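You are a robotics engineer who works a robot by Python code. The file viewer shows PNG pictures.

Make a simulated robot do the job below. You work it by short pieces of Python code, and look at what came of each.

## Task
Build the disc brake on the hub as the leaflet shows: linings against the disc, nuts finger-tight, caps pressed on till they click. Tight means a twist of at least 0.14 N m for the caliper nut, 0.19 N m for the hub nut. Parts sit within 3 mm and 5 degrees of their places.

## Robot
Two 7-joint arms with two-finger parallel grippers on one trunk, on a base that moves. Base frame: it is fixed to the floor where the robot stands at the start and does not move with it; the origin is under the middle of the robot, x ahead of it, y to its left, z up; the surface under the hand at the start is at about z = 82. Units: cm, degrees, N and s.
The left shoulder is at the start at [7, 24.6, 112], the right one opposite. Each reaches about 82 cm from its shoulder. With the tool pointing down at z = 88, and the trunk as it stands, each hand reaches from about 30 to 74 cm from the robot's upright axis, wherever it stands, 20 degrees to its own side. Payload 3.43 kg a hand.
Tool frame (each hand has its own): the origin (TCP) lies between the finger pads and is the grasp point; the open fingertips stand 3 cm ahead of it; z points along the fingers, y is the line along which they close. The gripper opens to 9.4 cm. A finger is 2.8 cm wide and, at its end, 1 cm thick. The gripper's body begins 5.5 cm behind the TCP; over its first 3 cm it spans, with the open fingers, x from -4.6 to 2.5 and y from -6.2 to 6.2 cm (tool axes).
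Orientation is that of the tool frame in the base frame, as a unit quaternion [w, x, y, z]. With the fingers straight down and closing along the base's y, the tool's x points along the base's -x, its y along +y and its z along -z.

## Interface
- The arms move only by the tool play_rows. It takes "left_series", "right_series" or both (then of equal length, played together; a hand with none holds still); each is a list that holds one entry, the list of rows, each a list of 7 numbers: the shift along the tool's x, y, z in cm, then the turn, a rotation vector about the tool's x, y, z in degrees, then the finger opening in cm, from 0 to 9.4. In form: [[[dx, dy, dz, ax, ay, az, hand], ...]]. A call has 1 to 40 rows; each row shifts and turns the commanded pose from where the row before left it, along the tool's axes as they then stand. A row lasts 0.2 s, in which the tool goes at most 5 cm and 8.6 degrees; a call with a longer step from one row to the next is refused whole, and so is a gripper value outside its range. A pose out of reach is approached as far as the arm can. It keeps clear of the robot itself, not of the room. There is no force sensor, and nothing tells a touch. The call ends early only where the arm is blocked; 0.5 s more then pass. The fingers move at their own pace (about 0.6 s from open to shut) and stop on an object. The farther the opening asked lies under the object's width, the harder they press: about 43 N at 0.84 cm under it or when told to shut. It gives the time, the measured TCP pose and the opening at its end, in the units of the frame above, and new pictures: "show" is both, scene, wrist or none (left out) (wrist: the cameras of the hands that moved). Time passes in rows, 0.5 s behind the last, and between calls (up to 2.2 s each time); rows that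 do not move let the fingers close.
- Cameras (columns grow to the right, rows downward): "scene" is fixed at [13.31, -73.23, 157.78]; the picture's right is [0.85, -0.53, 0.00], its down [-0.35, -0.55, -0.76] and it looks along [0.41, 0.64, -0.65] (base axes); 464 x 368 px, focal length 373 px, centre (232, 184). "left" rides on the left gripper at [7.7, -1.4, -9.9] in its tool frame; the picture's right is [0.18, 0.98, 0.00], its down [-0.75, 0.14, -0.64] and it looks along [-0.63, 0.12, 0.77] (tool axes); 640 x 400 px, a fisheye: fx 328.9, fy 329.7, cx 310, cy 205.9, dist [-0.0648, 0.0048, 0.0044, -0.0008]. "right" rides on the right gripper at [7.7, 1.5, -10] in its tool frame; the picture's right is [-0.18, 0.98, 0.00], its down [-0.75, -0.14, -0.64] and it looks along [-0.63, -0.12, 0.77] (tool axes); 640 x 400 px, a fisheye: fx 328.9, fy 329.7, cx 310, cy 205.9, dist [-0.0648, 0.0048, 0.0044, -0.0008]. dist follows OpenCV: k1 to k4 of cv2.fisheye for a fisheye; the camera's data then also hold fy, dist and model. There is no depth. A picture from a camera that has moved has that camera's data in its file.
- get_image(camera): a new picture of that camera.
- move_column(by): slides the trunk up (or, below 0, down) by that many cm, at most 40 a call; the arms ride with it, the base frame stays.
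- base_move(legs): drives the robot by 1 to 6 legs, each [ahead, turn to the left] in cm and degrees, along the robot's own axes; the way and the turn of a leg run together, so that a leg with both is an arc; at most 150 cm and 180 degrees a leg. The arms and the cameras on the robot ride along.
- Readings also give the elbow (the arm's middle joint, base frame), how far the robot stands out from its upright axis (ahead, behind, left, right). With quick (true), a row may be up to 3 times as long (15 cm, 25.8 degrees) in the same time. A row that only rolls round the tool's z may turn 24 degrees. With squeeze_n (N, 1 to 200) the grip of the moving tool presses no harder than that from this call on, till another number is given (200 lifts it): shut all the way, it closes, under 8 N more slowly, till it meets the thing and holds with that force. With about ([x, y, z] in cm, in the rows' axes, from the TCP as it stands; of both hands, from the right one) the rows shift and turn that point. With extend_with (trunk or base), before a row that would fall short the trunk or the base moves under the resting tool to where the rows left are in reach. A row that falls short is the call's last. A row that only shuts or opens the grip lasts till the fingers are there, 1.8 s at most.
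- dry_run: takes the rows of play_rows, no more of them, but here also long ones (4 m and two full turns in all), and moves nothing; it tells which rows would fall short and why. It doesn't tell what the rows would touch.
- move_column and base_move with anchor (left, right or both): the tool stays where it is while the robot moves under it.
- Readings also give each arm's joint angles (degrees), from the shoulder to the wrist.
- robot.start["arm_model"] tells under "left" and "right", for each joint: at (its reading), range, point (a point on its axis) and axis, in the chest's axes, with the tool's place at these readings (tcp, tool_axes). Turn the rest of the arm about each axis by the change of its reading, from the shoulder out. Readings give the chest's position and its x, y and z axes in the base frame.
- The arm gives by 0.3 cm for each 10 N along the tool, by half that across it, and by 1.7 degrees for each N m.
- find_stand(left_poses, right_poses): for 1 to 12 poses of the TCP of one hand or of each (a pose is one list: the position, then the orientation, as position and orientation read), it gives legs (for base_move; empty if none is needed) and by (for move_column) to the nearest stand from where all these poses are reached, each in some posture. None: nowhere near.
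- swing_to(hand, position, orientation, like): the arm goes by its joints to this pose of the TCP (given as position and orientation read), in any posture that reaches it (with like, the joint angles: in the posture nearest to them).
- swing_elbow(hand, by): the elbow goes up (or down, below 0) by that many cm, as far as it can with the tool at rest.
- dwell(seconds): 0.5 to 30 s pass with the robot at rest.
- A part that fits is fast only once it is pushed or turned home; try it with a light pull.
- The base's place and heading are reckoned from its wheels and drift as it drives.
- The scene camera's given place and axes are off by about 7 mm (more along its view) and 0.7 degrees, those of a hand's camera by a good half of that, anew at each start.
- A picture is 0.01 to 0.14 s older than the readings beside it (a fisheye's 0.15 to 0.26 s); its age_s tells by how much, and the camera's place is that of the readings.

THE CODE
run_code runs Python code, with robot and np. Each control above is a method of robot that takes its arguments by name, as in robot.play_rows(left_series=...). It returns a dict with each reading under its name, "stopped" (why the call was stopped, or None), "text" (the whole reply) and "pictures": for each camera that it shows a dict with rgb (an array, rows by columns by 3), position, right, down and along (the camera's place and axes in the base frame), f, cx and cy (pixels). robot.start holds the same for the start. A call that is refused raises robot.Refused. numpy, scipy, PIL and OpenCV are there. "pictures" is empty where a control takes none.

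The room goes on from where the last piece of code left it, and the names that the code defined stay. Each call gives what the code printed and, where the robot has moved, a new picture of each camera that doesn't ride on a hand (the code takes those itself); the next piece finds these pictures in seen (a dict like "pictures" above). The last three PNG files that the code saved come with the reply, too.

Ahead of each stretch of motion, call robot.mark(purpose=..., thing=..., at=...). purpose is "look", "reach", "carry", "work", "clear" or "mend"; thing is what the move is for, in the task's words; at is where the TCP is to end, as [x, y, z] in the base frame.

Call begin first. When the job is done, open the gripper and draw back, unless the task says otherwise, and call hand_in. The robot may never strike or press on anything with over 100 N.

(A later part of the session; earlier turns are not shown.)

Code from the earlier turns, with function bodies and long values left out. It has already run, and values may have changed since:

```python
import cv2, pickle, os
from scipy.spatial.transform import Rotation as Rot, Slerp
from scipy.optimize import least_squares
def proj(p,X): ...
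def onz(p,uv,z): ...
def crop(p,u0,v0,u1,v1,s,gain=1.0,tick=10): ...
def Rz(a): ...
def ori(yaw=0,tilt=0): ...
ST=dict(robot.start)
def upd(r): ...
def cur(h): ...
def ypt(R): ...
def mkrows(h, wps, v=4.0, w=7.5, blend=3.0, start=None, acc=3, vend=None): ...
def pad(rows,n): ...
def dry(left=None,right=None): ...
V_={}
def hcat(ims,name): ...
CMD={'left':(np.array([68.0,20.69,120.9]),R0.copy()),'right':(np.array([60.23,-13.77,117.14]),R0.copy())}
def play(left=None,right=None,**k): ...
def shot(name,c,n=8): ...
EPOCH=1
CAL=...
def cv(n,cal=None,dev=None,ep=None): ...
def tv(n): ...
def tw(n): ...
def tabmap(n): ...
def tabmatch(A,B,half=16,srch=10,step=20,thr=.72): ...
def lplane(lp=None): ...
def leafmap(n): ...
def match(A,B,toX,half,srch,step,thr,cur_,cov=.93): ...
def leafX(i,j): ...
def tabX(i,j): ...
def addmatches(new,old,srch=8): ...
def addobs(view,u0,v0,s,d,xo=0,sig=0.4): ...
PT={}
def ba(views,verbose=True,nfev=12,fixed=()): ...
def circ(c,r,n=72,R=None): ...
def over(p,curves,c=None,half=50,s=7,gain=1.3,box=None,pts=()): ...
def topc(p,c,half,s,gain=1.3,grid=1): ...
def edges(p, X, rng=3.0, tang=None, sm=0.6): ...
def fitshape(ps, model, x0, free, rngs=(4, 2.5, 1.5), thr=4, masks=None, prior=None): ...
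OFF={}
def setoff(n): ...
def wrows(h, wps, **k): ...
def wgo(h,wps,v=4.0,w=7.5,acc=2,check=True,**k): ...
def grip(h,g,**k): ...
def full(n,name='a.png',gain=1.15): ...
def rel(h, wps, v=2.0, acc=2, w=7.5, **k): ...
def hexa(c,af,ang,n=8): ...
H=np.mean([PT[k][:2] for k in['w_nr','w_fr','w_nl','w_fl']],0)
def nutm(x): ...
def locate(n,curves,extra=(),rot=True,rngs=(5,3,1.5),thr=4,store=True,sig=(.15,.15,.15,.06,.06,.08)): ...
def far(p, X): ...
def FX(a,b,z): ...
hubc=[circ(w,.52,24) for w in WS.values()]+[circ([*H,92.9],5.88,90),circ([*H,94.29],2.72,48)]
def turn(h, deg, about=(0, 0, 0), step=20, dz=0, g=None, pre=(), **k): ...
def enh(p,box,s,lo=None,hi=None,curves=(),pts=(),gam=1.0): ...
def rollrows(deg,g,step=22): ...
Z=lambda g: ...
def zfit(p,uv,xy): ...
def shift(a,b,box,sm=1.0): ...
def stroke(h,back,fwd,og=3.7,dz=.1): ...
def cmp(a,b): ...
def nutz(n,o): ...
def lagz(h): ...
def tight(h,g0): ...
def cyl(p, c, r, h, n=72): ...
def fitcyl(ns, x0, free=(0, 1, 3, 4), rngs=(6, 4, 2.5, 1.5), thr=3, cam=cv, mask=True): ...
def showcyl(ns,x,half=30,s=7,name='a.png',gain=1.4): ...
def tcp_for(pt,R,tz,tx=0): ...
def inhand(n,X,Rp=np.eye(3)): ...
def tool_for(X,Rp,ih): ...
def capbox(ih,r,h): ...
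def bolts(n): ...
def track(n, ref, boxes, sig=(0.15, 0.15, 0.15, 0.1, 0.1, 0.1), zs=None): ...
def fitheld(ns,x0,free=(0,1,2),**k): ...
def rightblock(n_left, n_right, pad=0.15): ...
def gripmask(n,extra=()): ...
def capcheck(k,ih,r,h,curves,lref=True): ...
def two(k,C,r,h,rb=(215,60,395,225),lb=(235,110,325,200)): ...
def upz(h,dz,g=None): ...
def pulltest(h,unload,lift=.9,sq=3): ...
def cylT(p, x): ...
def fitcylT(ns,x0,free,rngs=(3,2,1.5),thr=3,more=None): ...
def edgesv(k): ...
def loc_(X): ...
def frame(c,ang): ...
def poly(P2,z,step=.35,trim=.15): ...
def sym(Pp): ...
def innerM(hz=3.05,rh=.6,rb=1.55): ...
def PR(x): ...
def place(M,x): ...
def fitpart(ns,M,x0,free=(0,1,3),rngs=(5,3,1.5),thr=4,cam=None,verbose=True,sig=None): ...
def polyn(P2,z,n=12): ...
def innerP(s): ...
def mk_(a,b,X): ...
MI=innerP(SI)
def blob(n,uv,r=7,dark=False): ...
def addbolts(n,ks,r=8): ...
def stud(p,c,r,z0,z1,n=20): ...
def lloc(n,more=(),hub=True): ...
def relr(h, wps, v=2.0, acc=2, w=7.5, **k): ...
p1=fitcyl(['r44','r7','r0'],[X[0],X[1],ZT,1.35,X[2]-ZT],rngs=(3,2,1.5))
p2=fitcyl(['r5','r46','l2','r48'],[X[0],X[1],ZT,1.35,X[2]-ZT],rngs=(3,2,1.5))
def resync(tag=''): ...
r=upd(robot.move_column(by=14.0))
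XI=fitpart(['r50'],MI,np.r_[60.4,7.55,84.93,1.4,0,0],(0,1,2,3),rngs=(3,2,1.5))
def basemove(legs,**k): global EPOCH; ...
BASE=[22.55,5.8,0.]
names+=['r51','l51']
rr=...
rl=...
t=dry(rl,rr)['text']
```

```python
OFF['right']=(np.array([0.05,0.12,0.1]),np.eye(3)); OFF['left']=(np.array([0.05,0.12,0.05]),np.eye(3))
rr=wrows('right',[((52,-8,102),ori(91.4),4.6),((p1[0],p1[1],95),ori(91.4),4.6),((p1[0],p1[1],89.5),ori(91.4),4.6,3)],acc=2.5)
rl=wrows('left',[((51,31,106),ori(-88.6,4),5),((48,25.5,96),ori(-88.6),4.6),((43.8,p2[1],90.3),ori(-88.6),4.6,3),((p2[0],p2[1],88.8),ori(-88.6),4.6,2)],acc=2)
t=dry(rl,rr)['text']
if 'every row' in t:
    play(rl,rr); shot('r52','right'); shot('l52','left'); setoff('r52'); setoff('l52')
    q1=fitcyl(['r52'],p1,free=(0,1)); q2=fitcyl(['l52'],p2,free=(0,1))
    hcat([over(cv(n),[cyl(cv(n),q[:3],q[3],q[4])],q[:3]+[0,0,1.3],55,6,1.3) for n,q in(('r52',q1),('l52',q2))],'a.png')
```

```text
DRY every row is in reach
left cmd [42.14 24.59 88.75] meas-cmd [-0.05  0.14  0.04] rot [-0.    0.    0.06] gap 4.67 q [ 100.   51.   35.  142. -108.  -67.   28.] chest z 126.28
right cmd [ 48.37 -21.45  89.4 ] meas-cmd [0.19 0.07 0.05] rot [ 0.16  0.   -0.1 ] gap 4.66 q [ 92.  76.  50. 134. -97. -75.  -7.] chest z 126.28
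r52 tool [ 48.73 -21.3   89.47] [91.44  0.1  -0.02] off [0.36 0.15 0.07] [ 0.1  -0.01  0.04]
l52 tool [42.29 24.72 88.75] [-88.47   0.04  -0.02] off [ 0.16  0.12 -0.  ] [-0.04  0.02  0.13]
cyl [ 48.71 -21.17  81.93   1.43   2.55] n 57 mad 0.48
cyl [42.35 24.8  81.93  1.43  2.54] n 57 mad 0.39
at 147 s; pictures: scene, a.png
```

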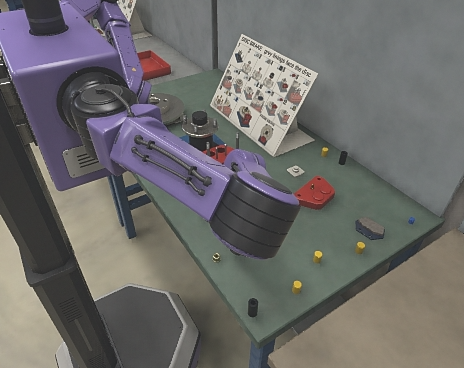

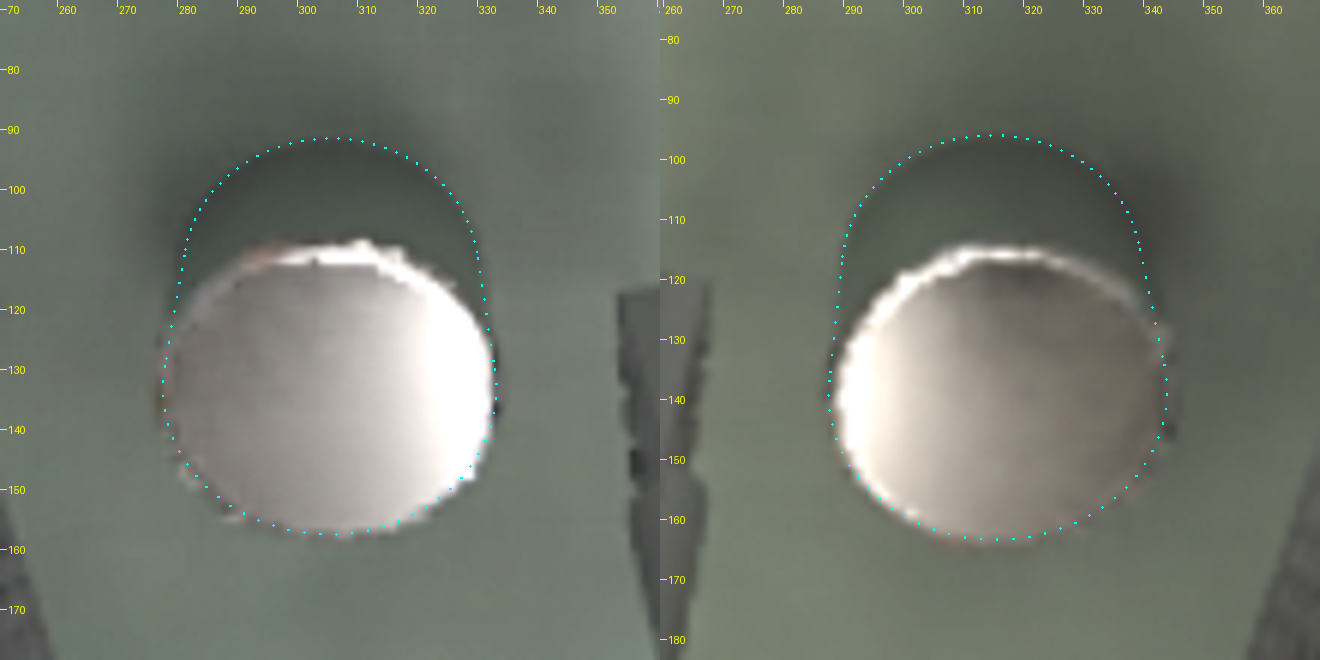

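```python
rr=wrows('right',[((q1[0],q1[1],86.45),ori(91.4),4.4,1.5)],acc=2); rl=wrows('left',[((q2[0],q2[1],86.45),ori(-88.6),4.4,1.5)],acc=2)
n=max(len(rr),len(rl)); play(pad(rl,n),pad(rr,n)); play(Z(0),Z(0))
shot('r53','right'); shot('l53','left'); setoff('r53'); setoff('l53')
def topfit(n,q,free=(0,1)):
    m=gripmask(n); p=cv(n)
    def mk_(a,b,X):
        uv=proj(p,X).round().astype(int); return m[np.clip(uv[:,1],0,399),np.clip(uv[:,0],0,639)]
    return fitshape([p],lambda x:[circ(x[:3],x[3],72)],[q[0],q[1],q[2]+q[4],q[3]],free,masks=mk_)
q1=fitcyl(['r53'],q1,free=(0,1)); q2=fitcyl(['l53'],q2,free=(0,1)); print(topfit('r53',q1),topfit('l53',q2))
hcat([over(cv(n),[cyl(cv(n),q[:3],q[3],q[4])],q[:3]+[0,0,1.3],55,6,1.3) for n,q in(('r53',q1),('l53',q2))],'a.png')
IHR=inhand('r53',q1[:3]); IHL=inhand('l53',q2[:3]); print(IHR[0],IHL[0])
```

```text
left cmd [42.19 24.67 86.45] meas-cmd [-0.06  0.17 -0.16] rot [-0.04  0.02  0.19] gap 4.37 q [  96.   49.   35.  138. -112.  -65.   29.] chest z 126.28
right cmd [ 48.35 -21.32  86.38] meas-cmd [0.11 0.19 0.16] rot [ 0.1  -0.01  0.1 ] gap 4.47 q [  89.   72.   48.  130. -102.  -69.   -6.] chest z 126.28
left cmd [42.19 24.67 86.45] meas-cmd [-0.05  0.17 -0.18] rot [0.04 0.1  0.19] gap 2.85 q [  96.   49.   35.  138. -112.  -65.   29.] chest z 126.28
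right cmd [ 48.35 -21.32  86.38] meas-cmd [0.11 0.2  0.16] rot [ 0.18 -0.09  0.26] gap 2.82 q [  89.   72.   48.  130. -102.  -69.   -6.] chest z 126.28
r53 tool [ 48.61 -21.1   86.5 ] [91.67 -0.01 -0.07] off [0.26 0.22 0.12] [ 0.09 -0.08  0.31]
l53 tool [42.38 24.92 86.31] [-88.45  -0.03  -0.12] off [ 0.19  0.24 -0.14] [-0.01  0.14  0.28]
cyl [ 48.64 -21.21  81.93   1.43   2.55] n 33 mad 0.33
cyl [42.39 24.91 81.93  1.43  2.54] n 31 mad 0.25
(array([ 48.58, -21.18,  84.49,   1.43]), 23, 0.5) (array([42.41, 24.89, 84.47,  1.43]), 22, 0.5)
[ 0.11 -0.02  4.57] [-0.01  0.02  4.38]
at 150 s; pictures: scene, a.png
```

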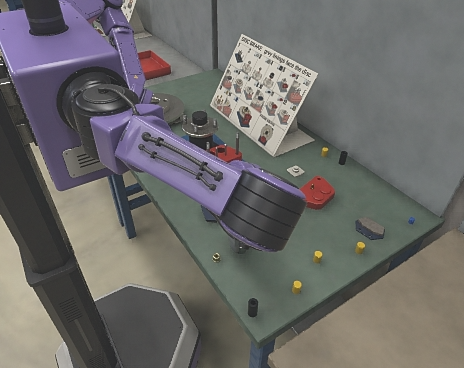

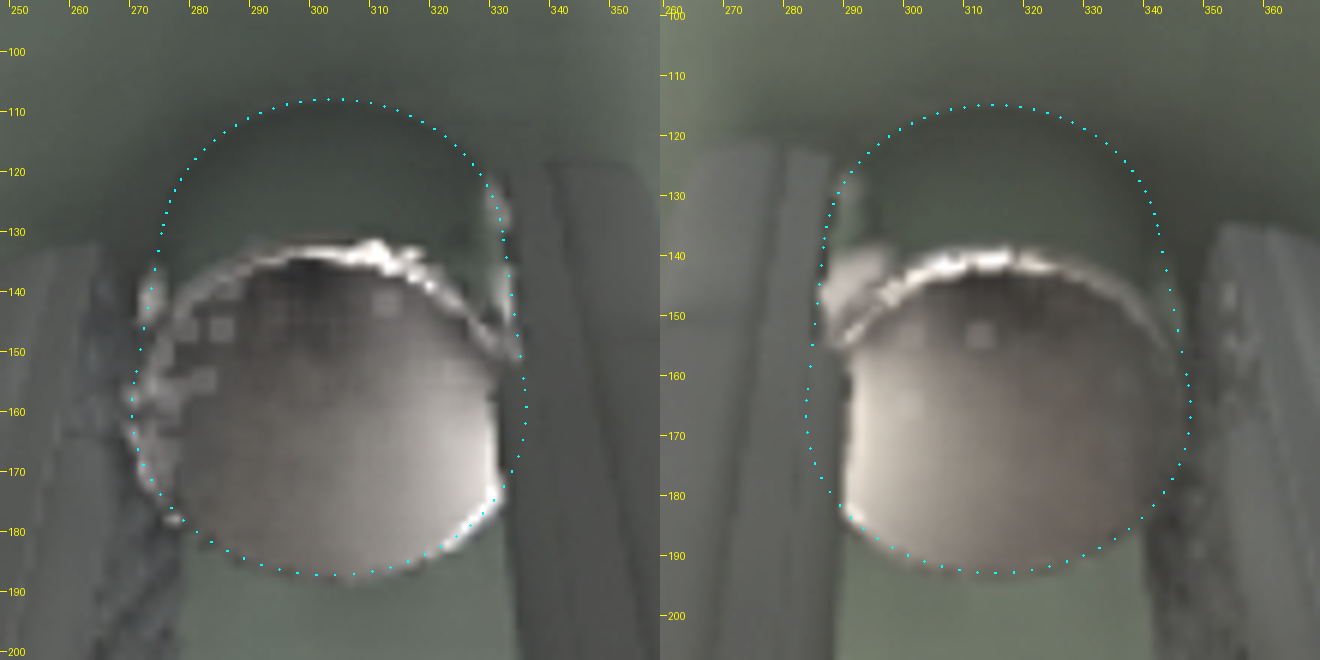

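```python
BF=XI[:3]+PR(XI)@[1.9,4.4,3.16]; BN=XI[:3]+PR(XI)@[-1.9,4.4,3.16]; print(BF,BN)
T,RT=tool_for(BF+[0,0,.7],np.eye(3),IHR); print(T)
OFF['right']=(np.array([0.0,0.12,0.15]),np.eye(3))
robot.mark(purpose='carry',thing='piston',at=[float(T[0]),float(T[1]),91.3])
rr=wrows('right',[((48.8,-21,90),None,None,2.5),((56,-8,100),RT),((T[0]-.5,T[1]-5,103),RT),(T+[0,0,8.5],RT),(T+[0,0,2],RT,None,3),(T,RT,None,1.5)],acc=2)
rl=wrows('left',[((42.5,24.9,88.4),None,None,1.5),((46.5,25,93),None,None,2)],acc=2)
t=dry(rl,rr)['text']
if 'every row' in t:
    play(rl,rr); shot('r54','right',10); shot('l54','left',8)
innerC=lambda:place(MI,XI)
def studtips(): return [circ(PT[k],.36,20) for k in('c_n','c_f')]
t,R=locate('r54',innerC(),extra=[capbox(IHR,1.45,2.55)],sig=(.25,.25,.15,.06,.06,.1)); C=t+R@IHR[0]; print('piston',C,'bore',BF)
print('slip',shift(V_['r53']['rgb'],V_['r54']['rgb'],(282,128,326,145)))
over(cv('r54'),innerC()+[cyl(cv('r54'),C,1.45,2.55)],box=(200,0,440,200),s=6,gain=1.2).save('a.png')
```

```text
[62.2  11.99 88.09] [58.4  11.89 88.09]
[62.18 12.1  93.36]
DRY every row is in reach
left cmd [46.31 24.76 93.14] meas-cmd [0.02 0.05 0.02] rot [-0.04  0.02  0.19] gap 2.85 q [112.  53.  37. 141. -92. -68.  18.] chest z 125.93
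right cmd [62.18 11.98 93.21] meas-cmd [-0.19  0.39  0.34] rot [ 0.25 -0.01  0.11] gap 2.82 q [ 91.   3.  66.  83. -63. -79.   9.] chest z 125.93
r54 tool [61.98 12.31 93.58] [91.93  0.1  -0.07] dev [-0.12 -0.13  0.11 -0.01  0.01 -0.04] n 109 mad 0.46 | tool-cmd [-0.2   0.33  0.37] [0.11 0.   0.26]
piston [62.01 12.21 89.01] bore [62.2  11.99 88.09]
slip [-0.13 -0.49]
at 154 s; pictures: scene, a.png
```

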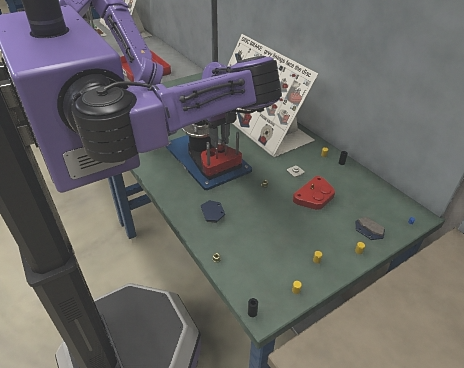

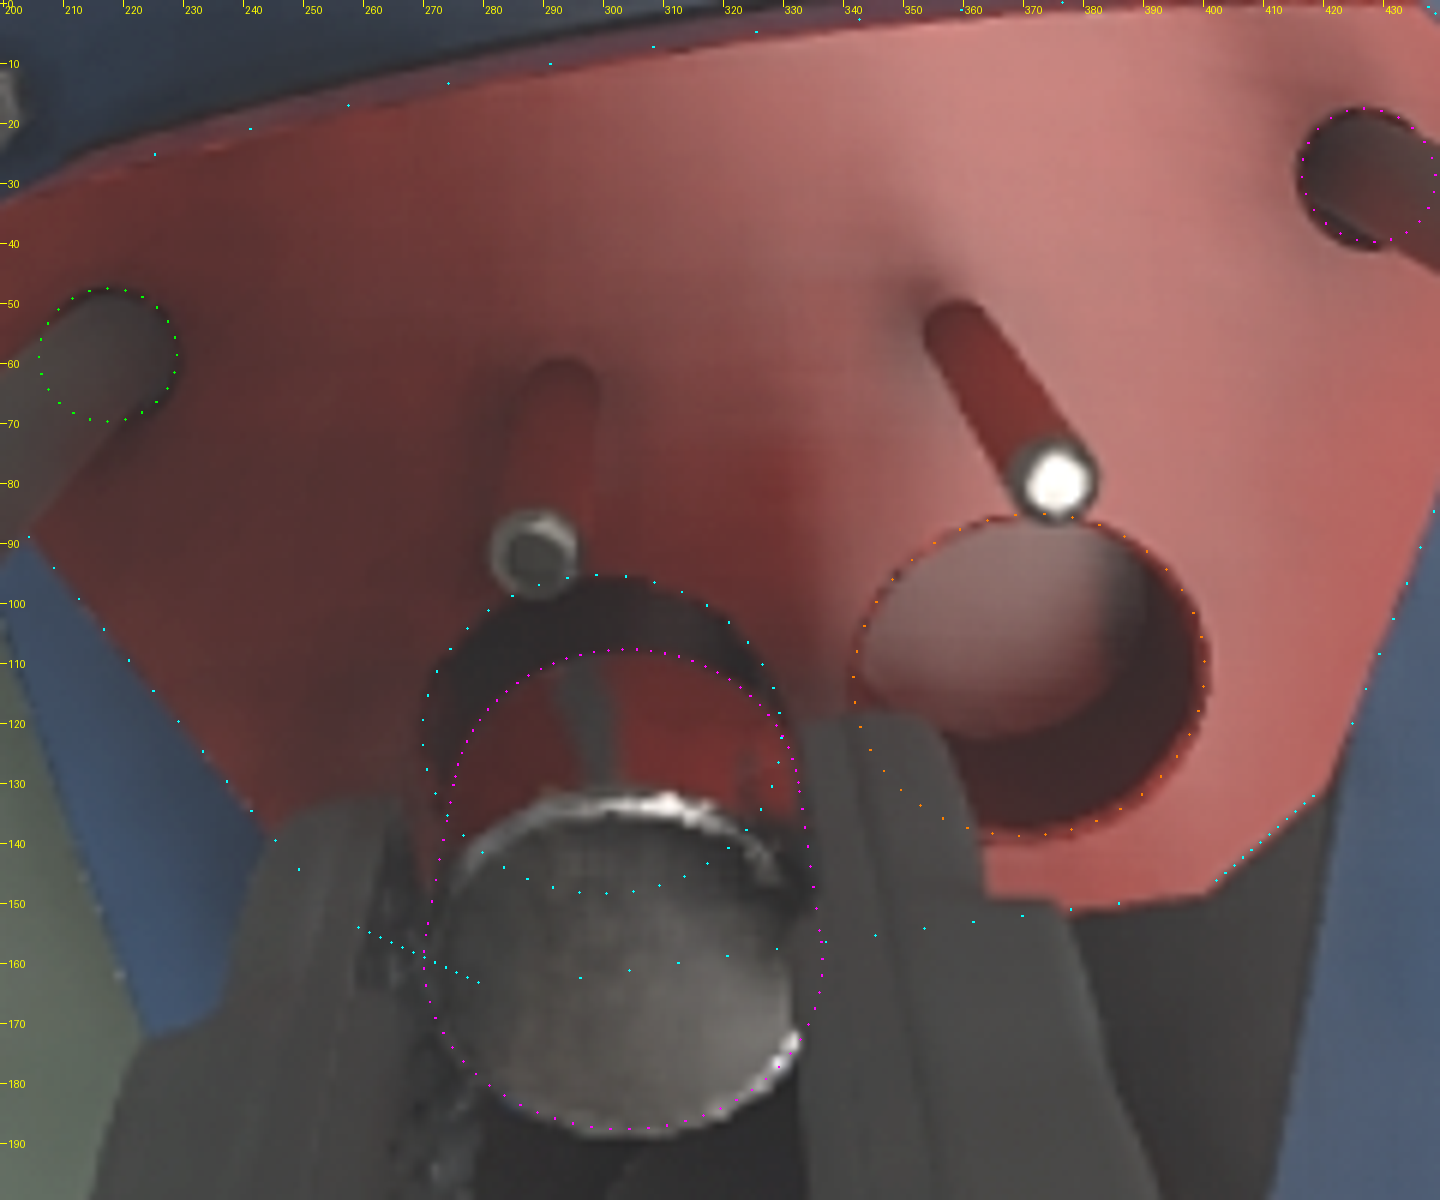

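```python
def fitcyl2(n,x0,free,rngs=(3,2,1.5),tight=True):
    # same as fitcyl, with a tight finger mask so that the flanks count
    x=np.array(x0,float); free=list(free); p=cv(n); c=tv(n); g=V_[n]['gap']/2; m=np.zeros((400,640),np.uint8); s=1 if V_[n]['cam']=='right' else -1
    for s in(-1,1):
        for (y0,y1,z0,z1) in((g+.1,g+1.2,0,3.0),(g-.15,g+1.9,-5,.35)):
            Xs=np.array([[a,s*b,cc] for a in(0,1.4) for b in(y0,y1) for cc in(z0,z1)]); cv2.fillConvexPoly(m,cv2.convexHull(proj(c,Xs).round().astype(np.int32)),1)
    m=cv2.dilate(m,np.ones((3,3)))==0
    for rng in rngs:
        X=cyl(p,x[:3],x[3],x[4],96); e,nn,st=edges(p,X,rng); uv=proj(p,X).round().astype(int); ok=(st>3)&m[uv[:,1],uv[:,0]]
        def f(y):
            xx=x.copy(); xx[free]=y; return ((proj(p,cyl(p,xx[:3],xx[3],xx[4],96))-e)*nn).sum(1)[ok]
        r=least_squares(f,x[free],loss='cauchy',f_scale=.5); x[free]=r.x
    print('cyl2',x,len(r.fun),round(np.median(np.abs(r.fun))*1.48,2)); return x
q=fitcyl2('r54',[*C,1.44,2.55],(0,1)); fitcyl2('r54',q,(0,1,3)); 
d=BF[:2]-q[:2]; print(d)
rel('right',[((d[0],d[1]+.03,-.45),None,.5),((d[0],d[1]+.03,-2.2),None,.6)])
shot('r55','right',6)
t,R=locate('r55',innerC(),extra=[capbox(IHR,1.45,2.55)],sig=(.25,.25,.15,.06,.06,.1)); C=t+R@IHR[0]; print('piston',C,'bore',BF)
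print('slip',shift(V_['r54']['rgb'],V_['r55']['rgb'],(282,128,326,145)))
crop(V_['r55'],230,60,420,210,6,gain=1.2).save('a.png')
```

```text
cyl2 [62.03 12.22 89.01  1.44  2.55] 55 0.37
cyl2 [62.   12.26 89.01  1.48  2.55] 67 0.22
[ 0.18 -0.23]
right cmd [62.36 11.78 91.01] meas-cmd [-0.15  0.35  0.28] rot [ 0.09 -0.01  0.11] gap 2.82 q [ 89.   2.  65.  81. -65. -77.   8.] chest z 125.93
r55 tool [62.23 12.11 91.21] [91.97 -0.03 -0.09] dev [-0.15 -0.09  0.   -0.01 -0.    0.03] n 93 mad 0.58 | tool-cmd [-0.12  0.33  0.2 ] [-0.02 -0.02  0.3 ]
piston [62.26 12.   86.64] bore [62.2  11.99 88.09]
slip [0.18 0.28]
at 155 s; pictures: scene, a.png
```

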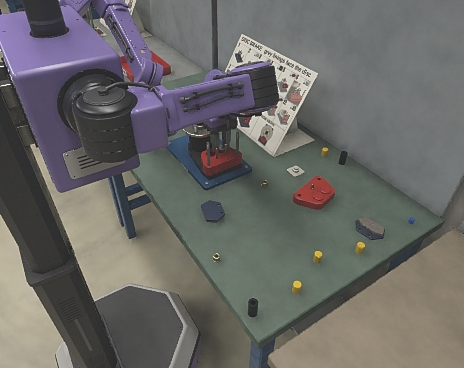

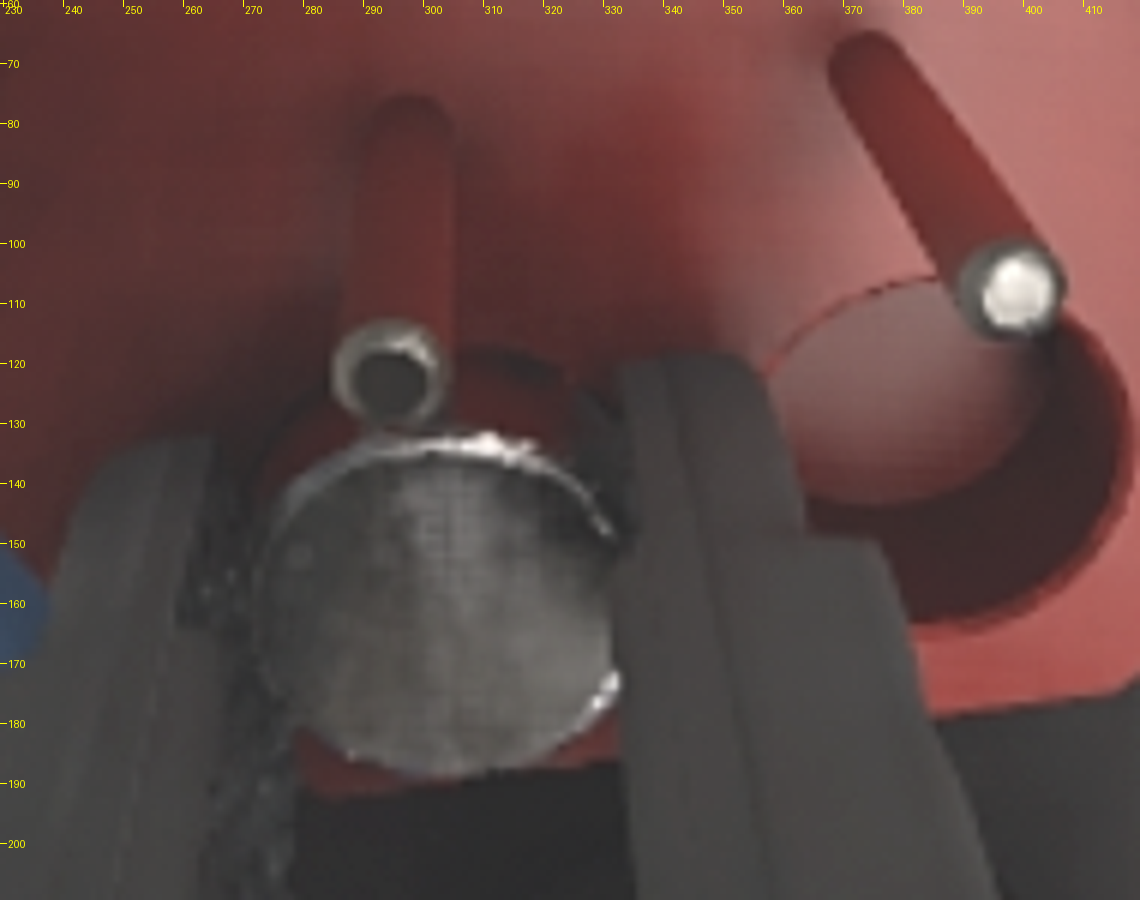

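```python
hcat([topc(cv(n),[82,-33.5,82.4],6,45,1.5) for n in('r2','l1','r1')],'a.png')
hcat([topc(cv(n),[49,-6,83.1],6,45,1.5) for n in('r0','l0','r44')],'b.png')
full('r52','c.png')
```

```text
at 155 s; pictures: a.png, b.png, c.png
```

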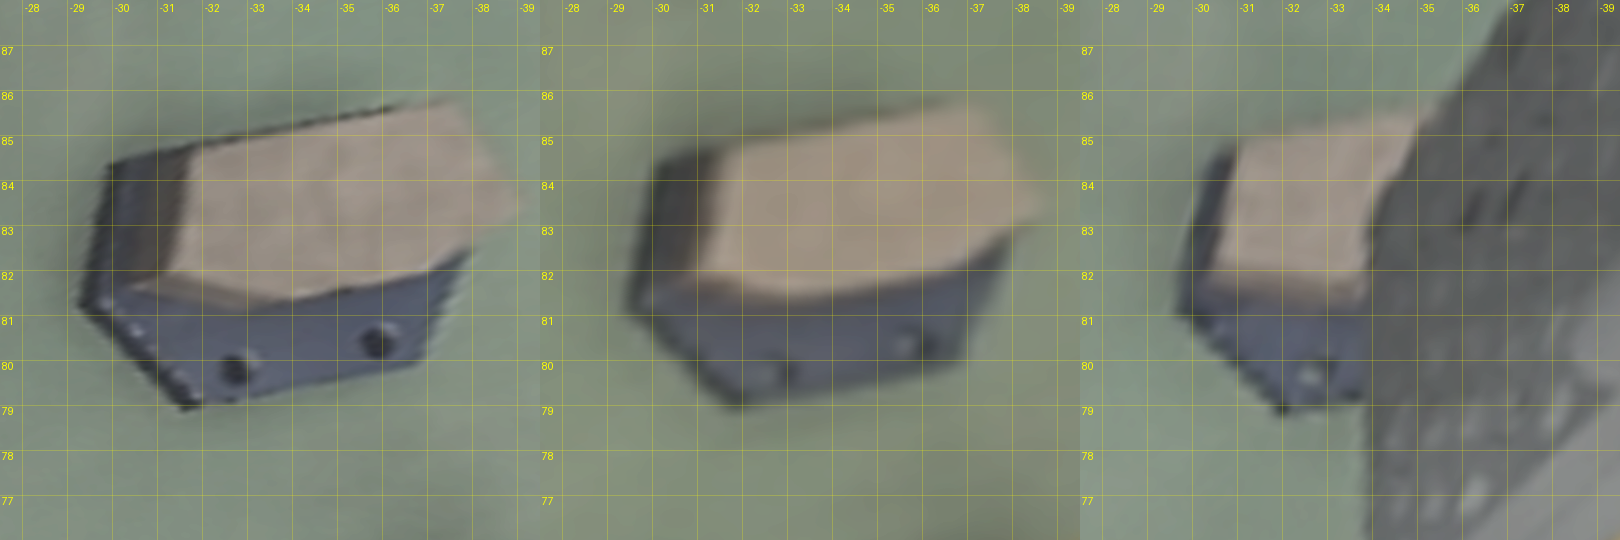

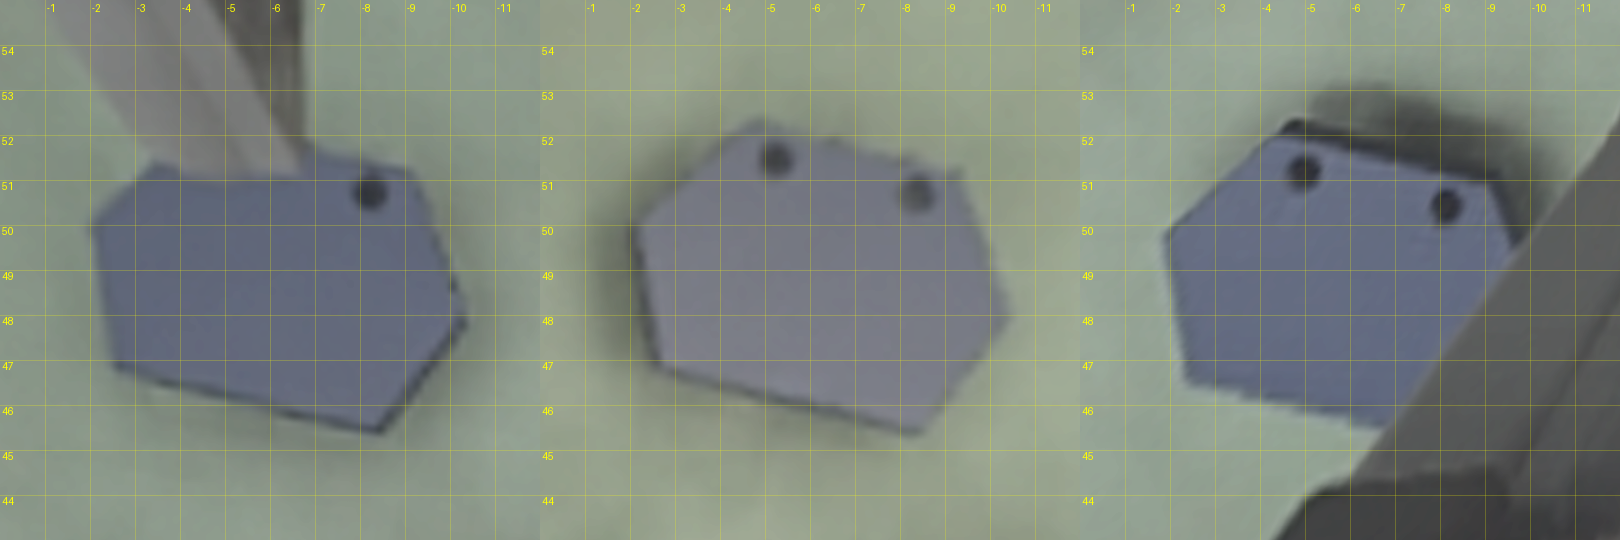

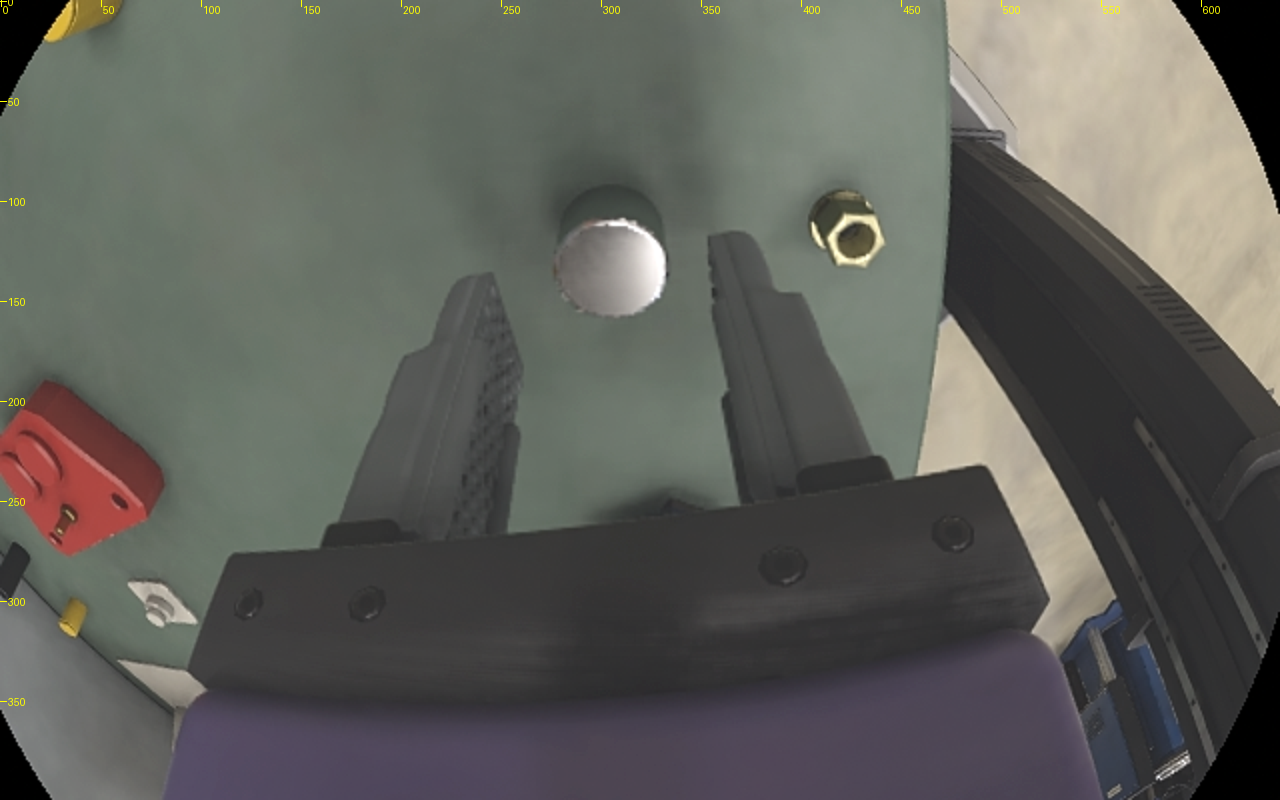

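```python
robot.mark(purpose='clear',thing='piston',at=[72,-27,101])
p,R=CMD['right']
rr=Z(3.7)+mkrows('right',[(p+[0,0,9.5],None,3.7,3.5),((63.5,4,104),ori(80),5),((72,-27,101),ori(11),9.4)],start=CMD['right'],acc=2)
rr=[r[:6]+[max(r[6],3.7)] for r in rr]
if 'every row' in dry(right=rr)['text']: play(right=rr)
T,RT=tool_for(BN+[0,0,.7],np.eye(3),IHL); print(T)
OFF['left']=(np.array([0.05,0.15,0.1]),np.eye(3))
robot.mark(purpose='carry',thing='piston',at=[float(T[0]),float(T[1]),91.2])
wgo('left',[((49,19,99.5),RT),((54.5,12.6,102.5),RT),(T+[0,0,7.5],RT),(T+[0,0,2],RT,None,3),(T,RT,None,1.5)],v=3.5)
shot('l56','left',10); shot('r56','right',8); full('l56'); full('r56','b.png')
```

```text
DRY every row is in reach
right cmd [ 72. -27. 101.] meas-cmd [ 0.3   0.08 -0.07] rot [-0.02  0.23  0.36] gap 9.32 q [109.  51.  53.  87. -52. -83.  42.] chest z 125.96
[58.39 11.9  93.17]
left cmd [58.34 11.75 93.07] meas-cmd [0.01 0.29 0.07] rot [-0.03 -0.12 -0.09] gap 2.85 q [102.  23.  54. 108. -70. -67.  12.] chest z 125.99
at 162 s; pictures: scene, a.png, b.png
```

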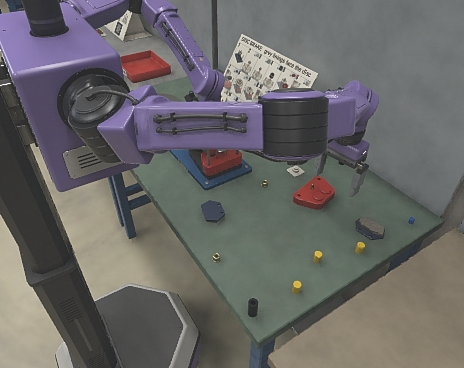

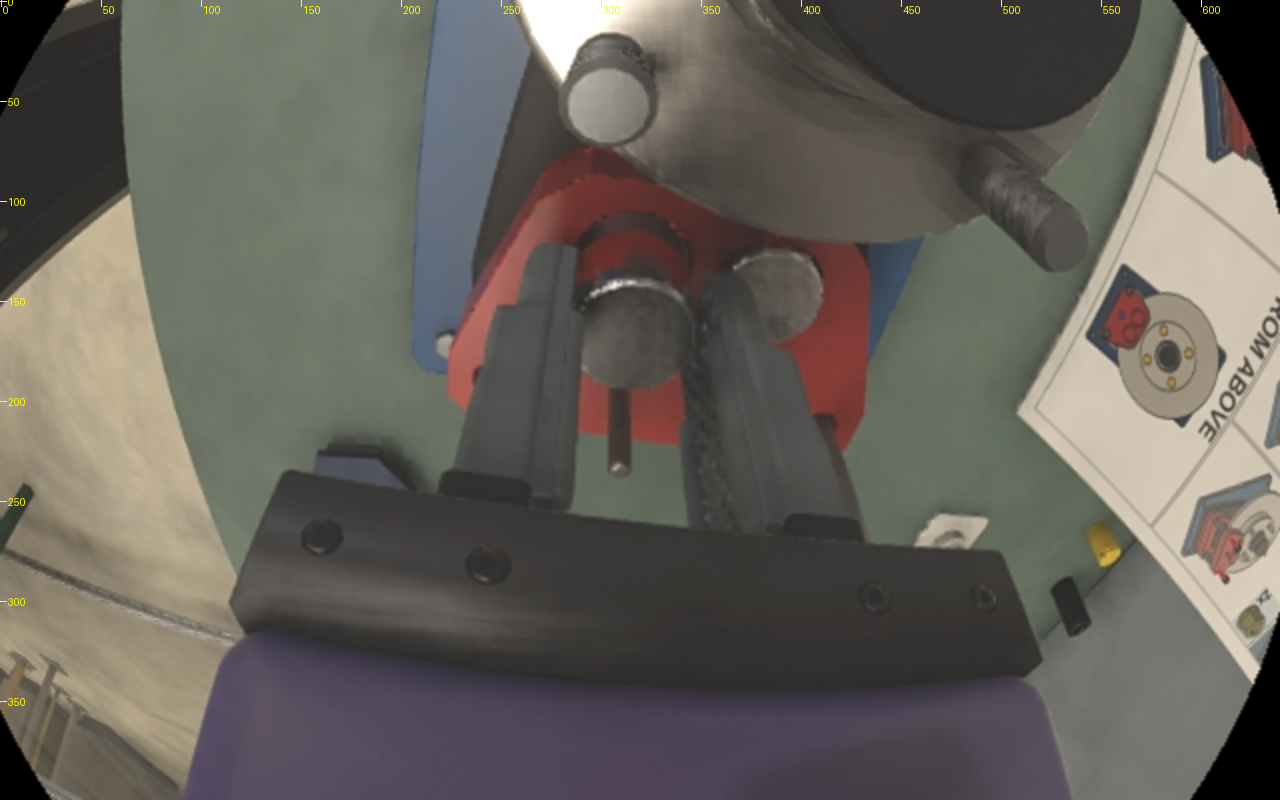

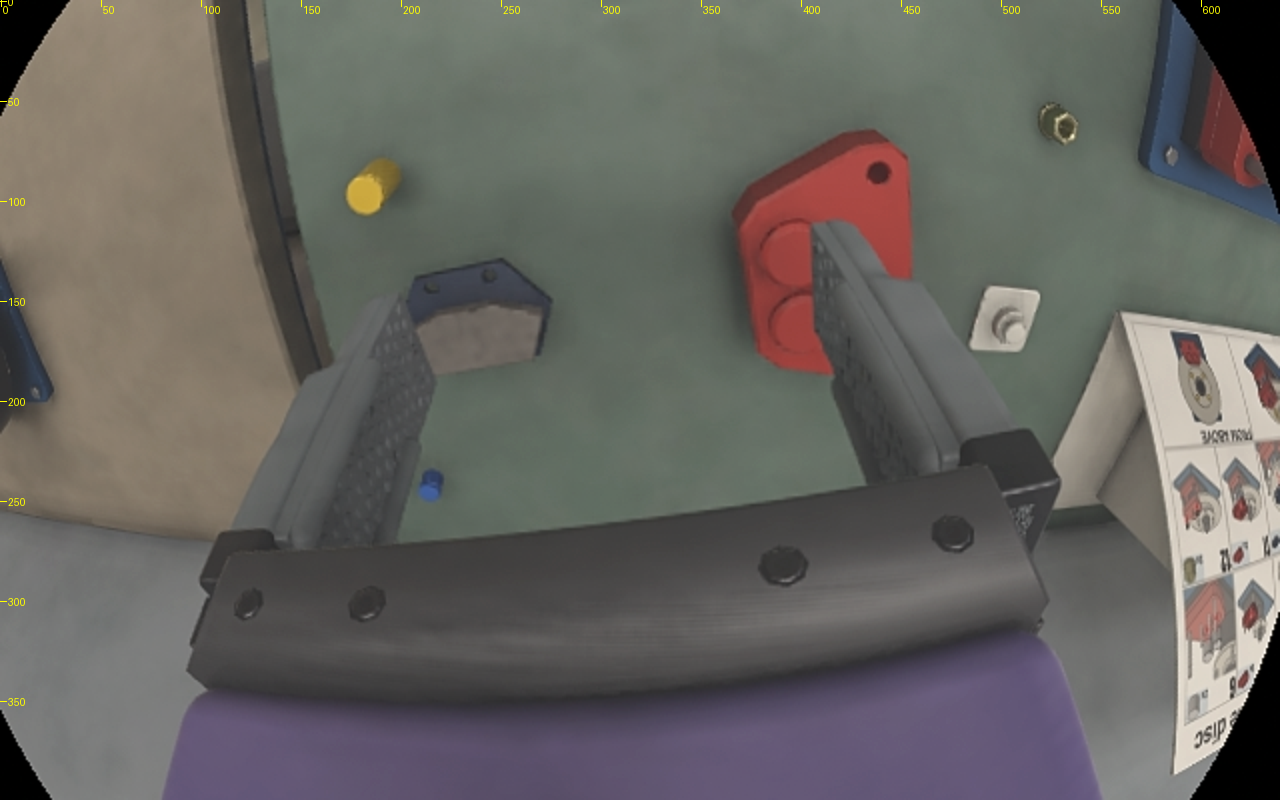

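```python
def notunder(p,X):  # not hidden by the hub flange
    Y=onz(p,proj(p,X),92.6); return np.linalg.norm(Y[:,:2]-H,axis=1)>6.15
cs=[(X,notunder) for X in [place(MI,XI)[i] for i in(0,4)]]+[circ(PT['w_nr'],.49,24),circ(PT['w_fr'],.49,24),(circ([*H,92.9],5.88,120),lambda p,X:X[:,1]<17.5)]
t,R=locate('l56',cs,extra=[capbox(IHL,1.45,2.55)],sig=(.25,.25,.15,.06,.06,.1)); C=t+R@IHL[0]; print('piston',C,'bore',BN)
q=fitcyl2('l56',[*C,1.45,2.55],(0,1)); fitcyl2('l56',q,(0,1,3))
pins=[XI[:3]+PR(XI)@[s*1.6,1.13,7.3] for s in(-1,1)]
over(cv('l56'),[c[0] if isinstance(c,tuple) else c for c in cs]+[cyl(cv('l56'),q[:3],1.45,2.55),circ(BF+[0,0,.4],1.45)],box=(215,10,445,245),s=6,gain=1.3,pts=pins).save('a.png')
```

```text
l56 tool [58.39 11.8  93.06] [-88.5    0.    -0.05] dev [-0.19 -0.22 -0.06  0.01 -0.   -0.07] n 93 mad 0.37 | tool-cmd [ 0.05  0.05 -0.01] [-0.04 -0.07 -0.05]
piston [58.41 11.79 88.69] bore [58.4  11.89 88.09]
cyl2 [58.42 11.78 88.69  1.45  2.55] 58 0.37
cyl2 [58.42 11.77 88.69  1.47  2.55] 60 0.26
at 162 s; pictures: a.png
```

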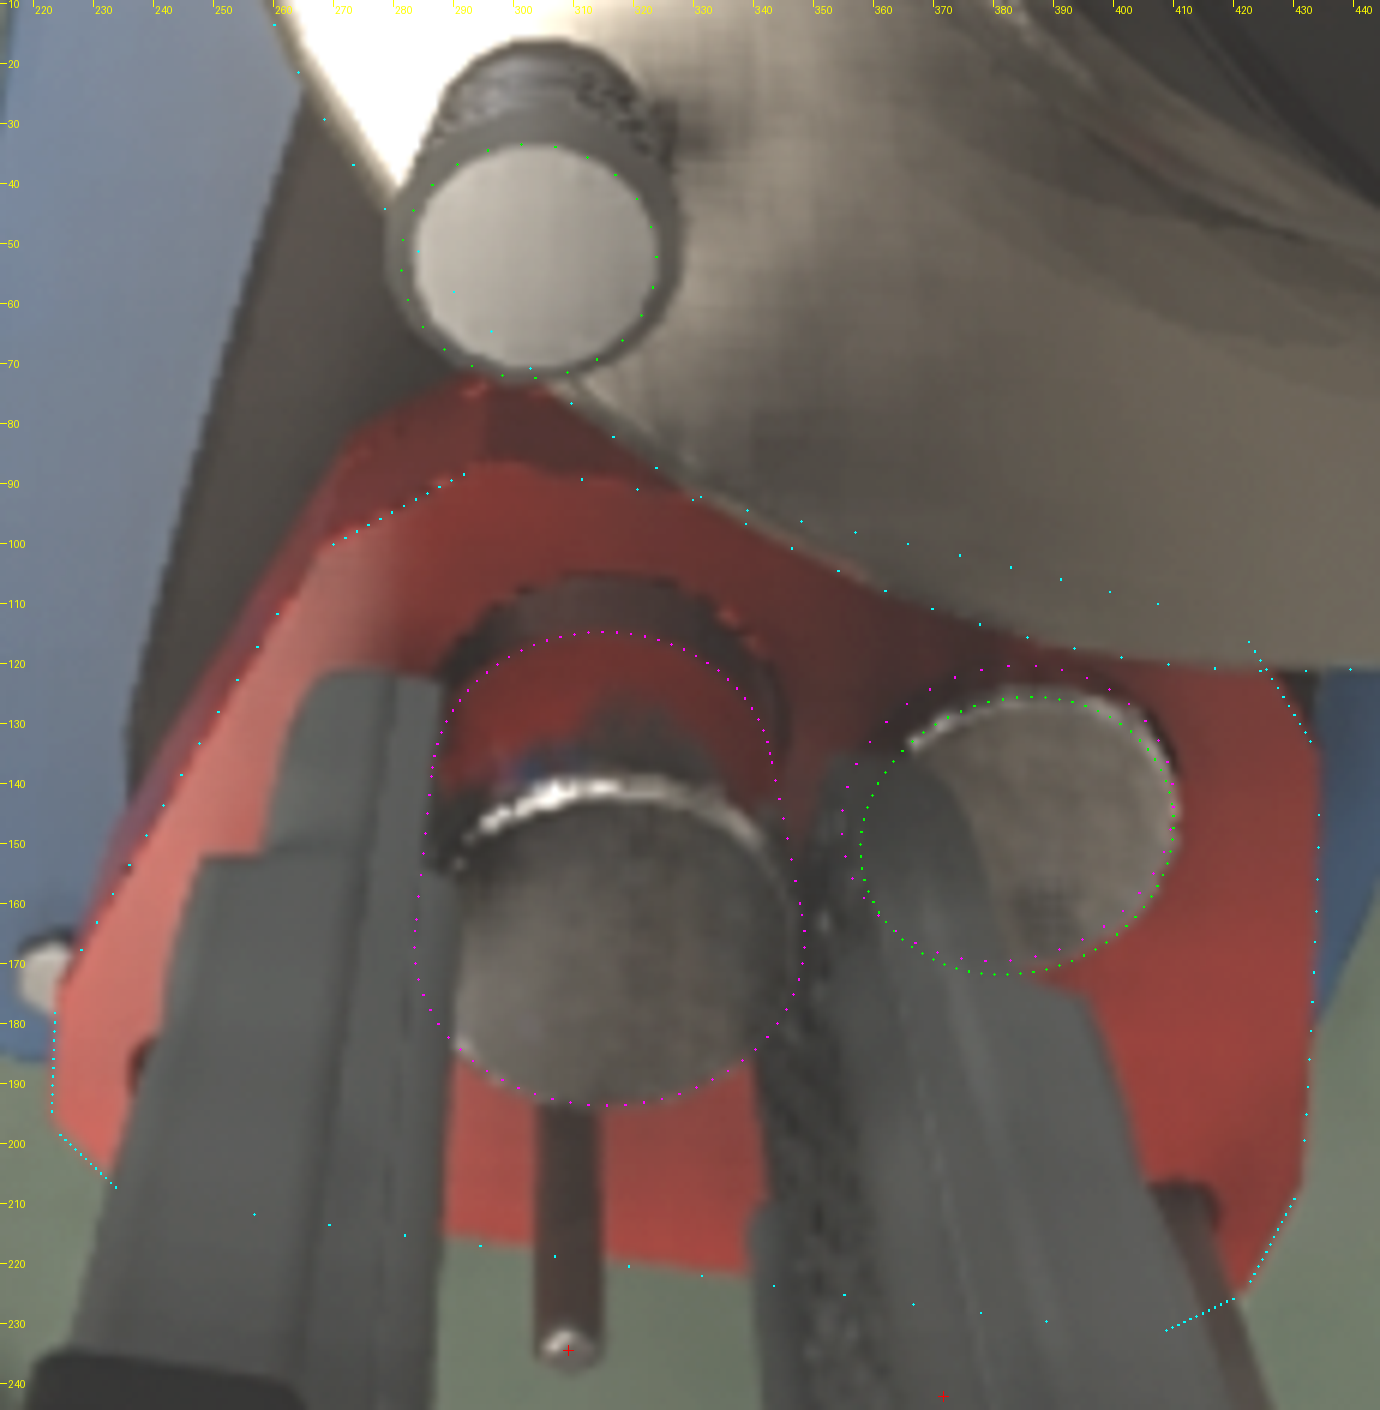

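```python
rel('left',[((-.02,.11,-.3),None,.5),((-.02,.11,-1.6),None,.6)])
shot('l57','left',6)
t,R=locate('l57',cs,extra=[capbox(IHL,1.45,2.55)],sig=(.25,.25,.15,.06,.06,.1)); C=t+R@IHL[0]; print('piston',C,'bore',BN)
print('slip',shift(V_['l56']['rgb'],V_['l57']['rgb'],(295,134,340,152)))
crop(V_['l57'],230,60,420,210,6,gain=1.2).save('a.png')
full('l50','b.png'); crop(V_['l0'],430,70,570,215,8,gain=1.2).save('c.png')
```

```text
left cmd [58.32 11.86 91.47] meas-cmd [0.1  0.09 0.15] rot [-0.03 -0.28  0.07] gap 2.85 q [100.  22.  53. 107. -72. -66.  12.] chest z 126.04
l57 tool [58.44 11.93 91.39] [-88.45   0.06   0.11] dev [-0.11 -0.07 -0.21 -0.03  0.05 -0.12] n 67 mad 0.44 | tool-cmd [ 0.12  0.07 -0.08] [-0.09 -0.23  0.01]
piston [58.47 11.92 87.01] bore [58.4  11.89 88.09]
slip [ 0.17 -0.01]
at 164 s; pictures: scene, a.png, b.png, c.png
```

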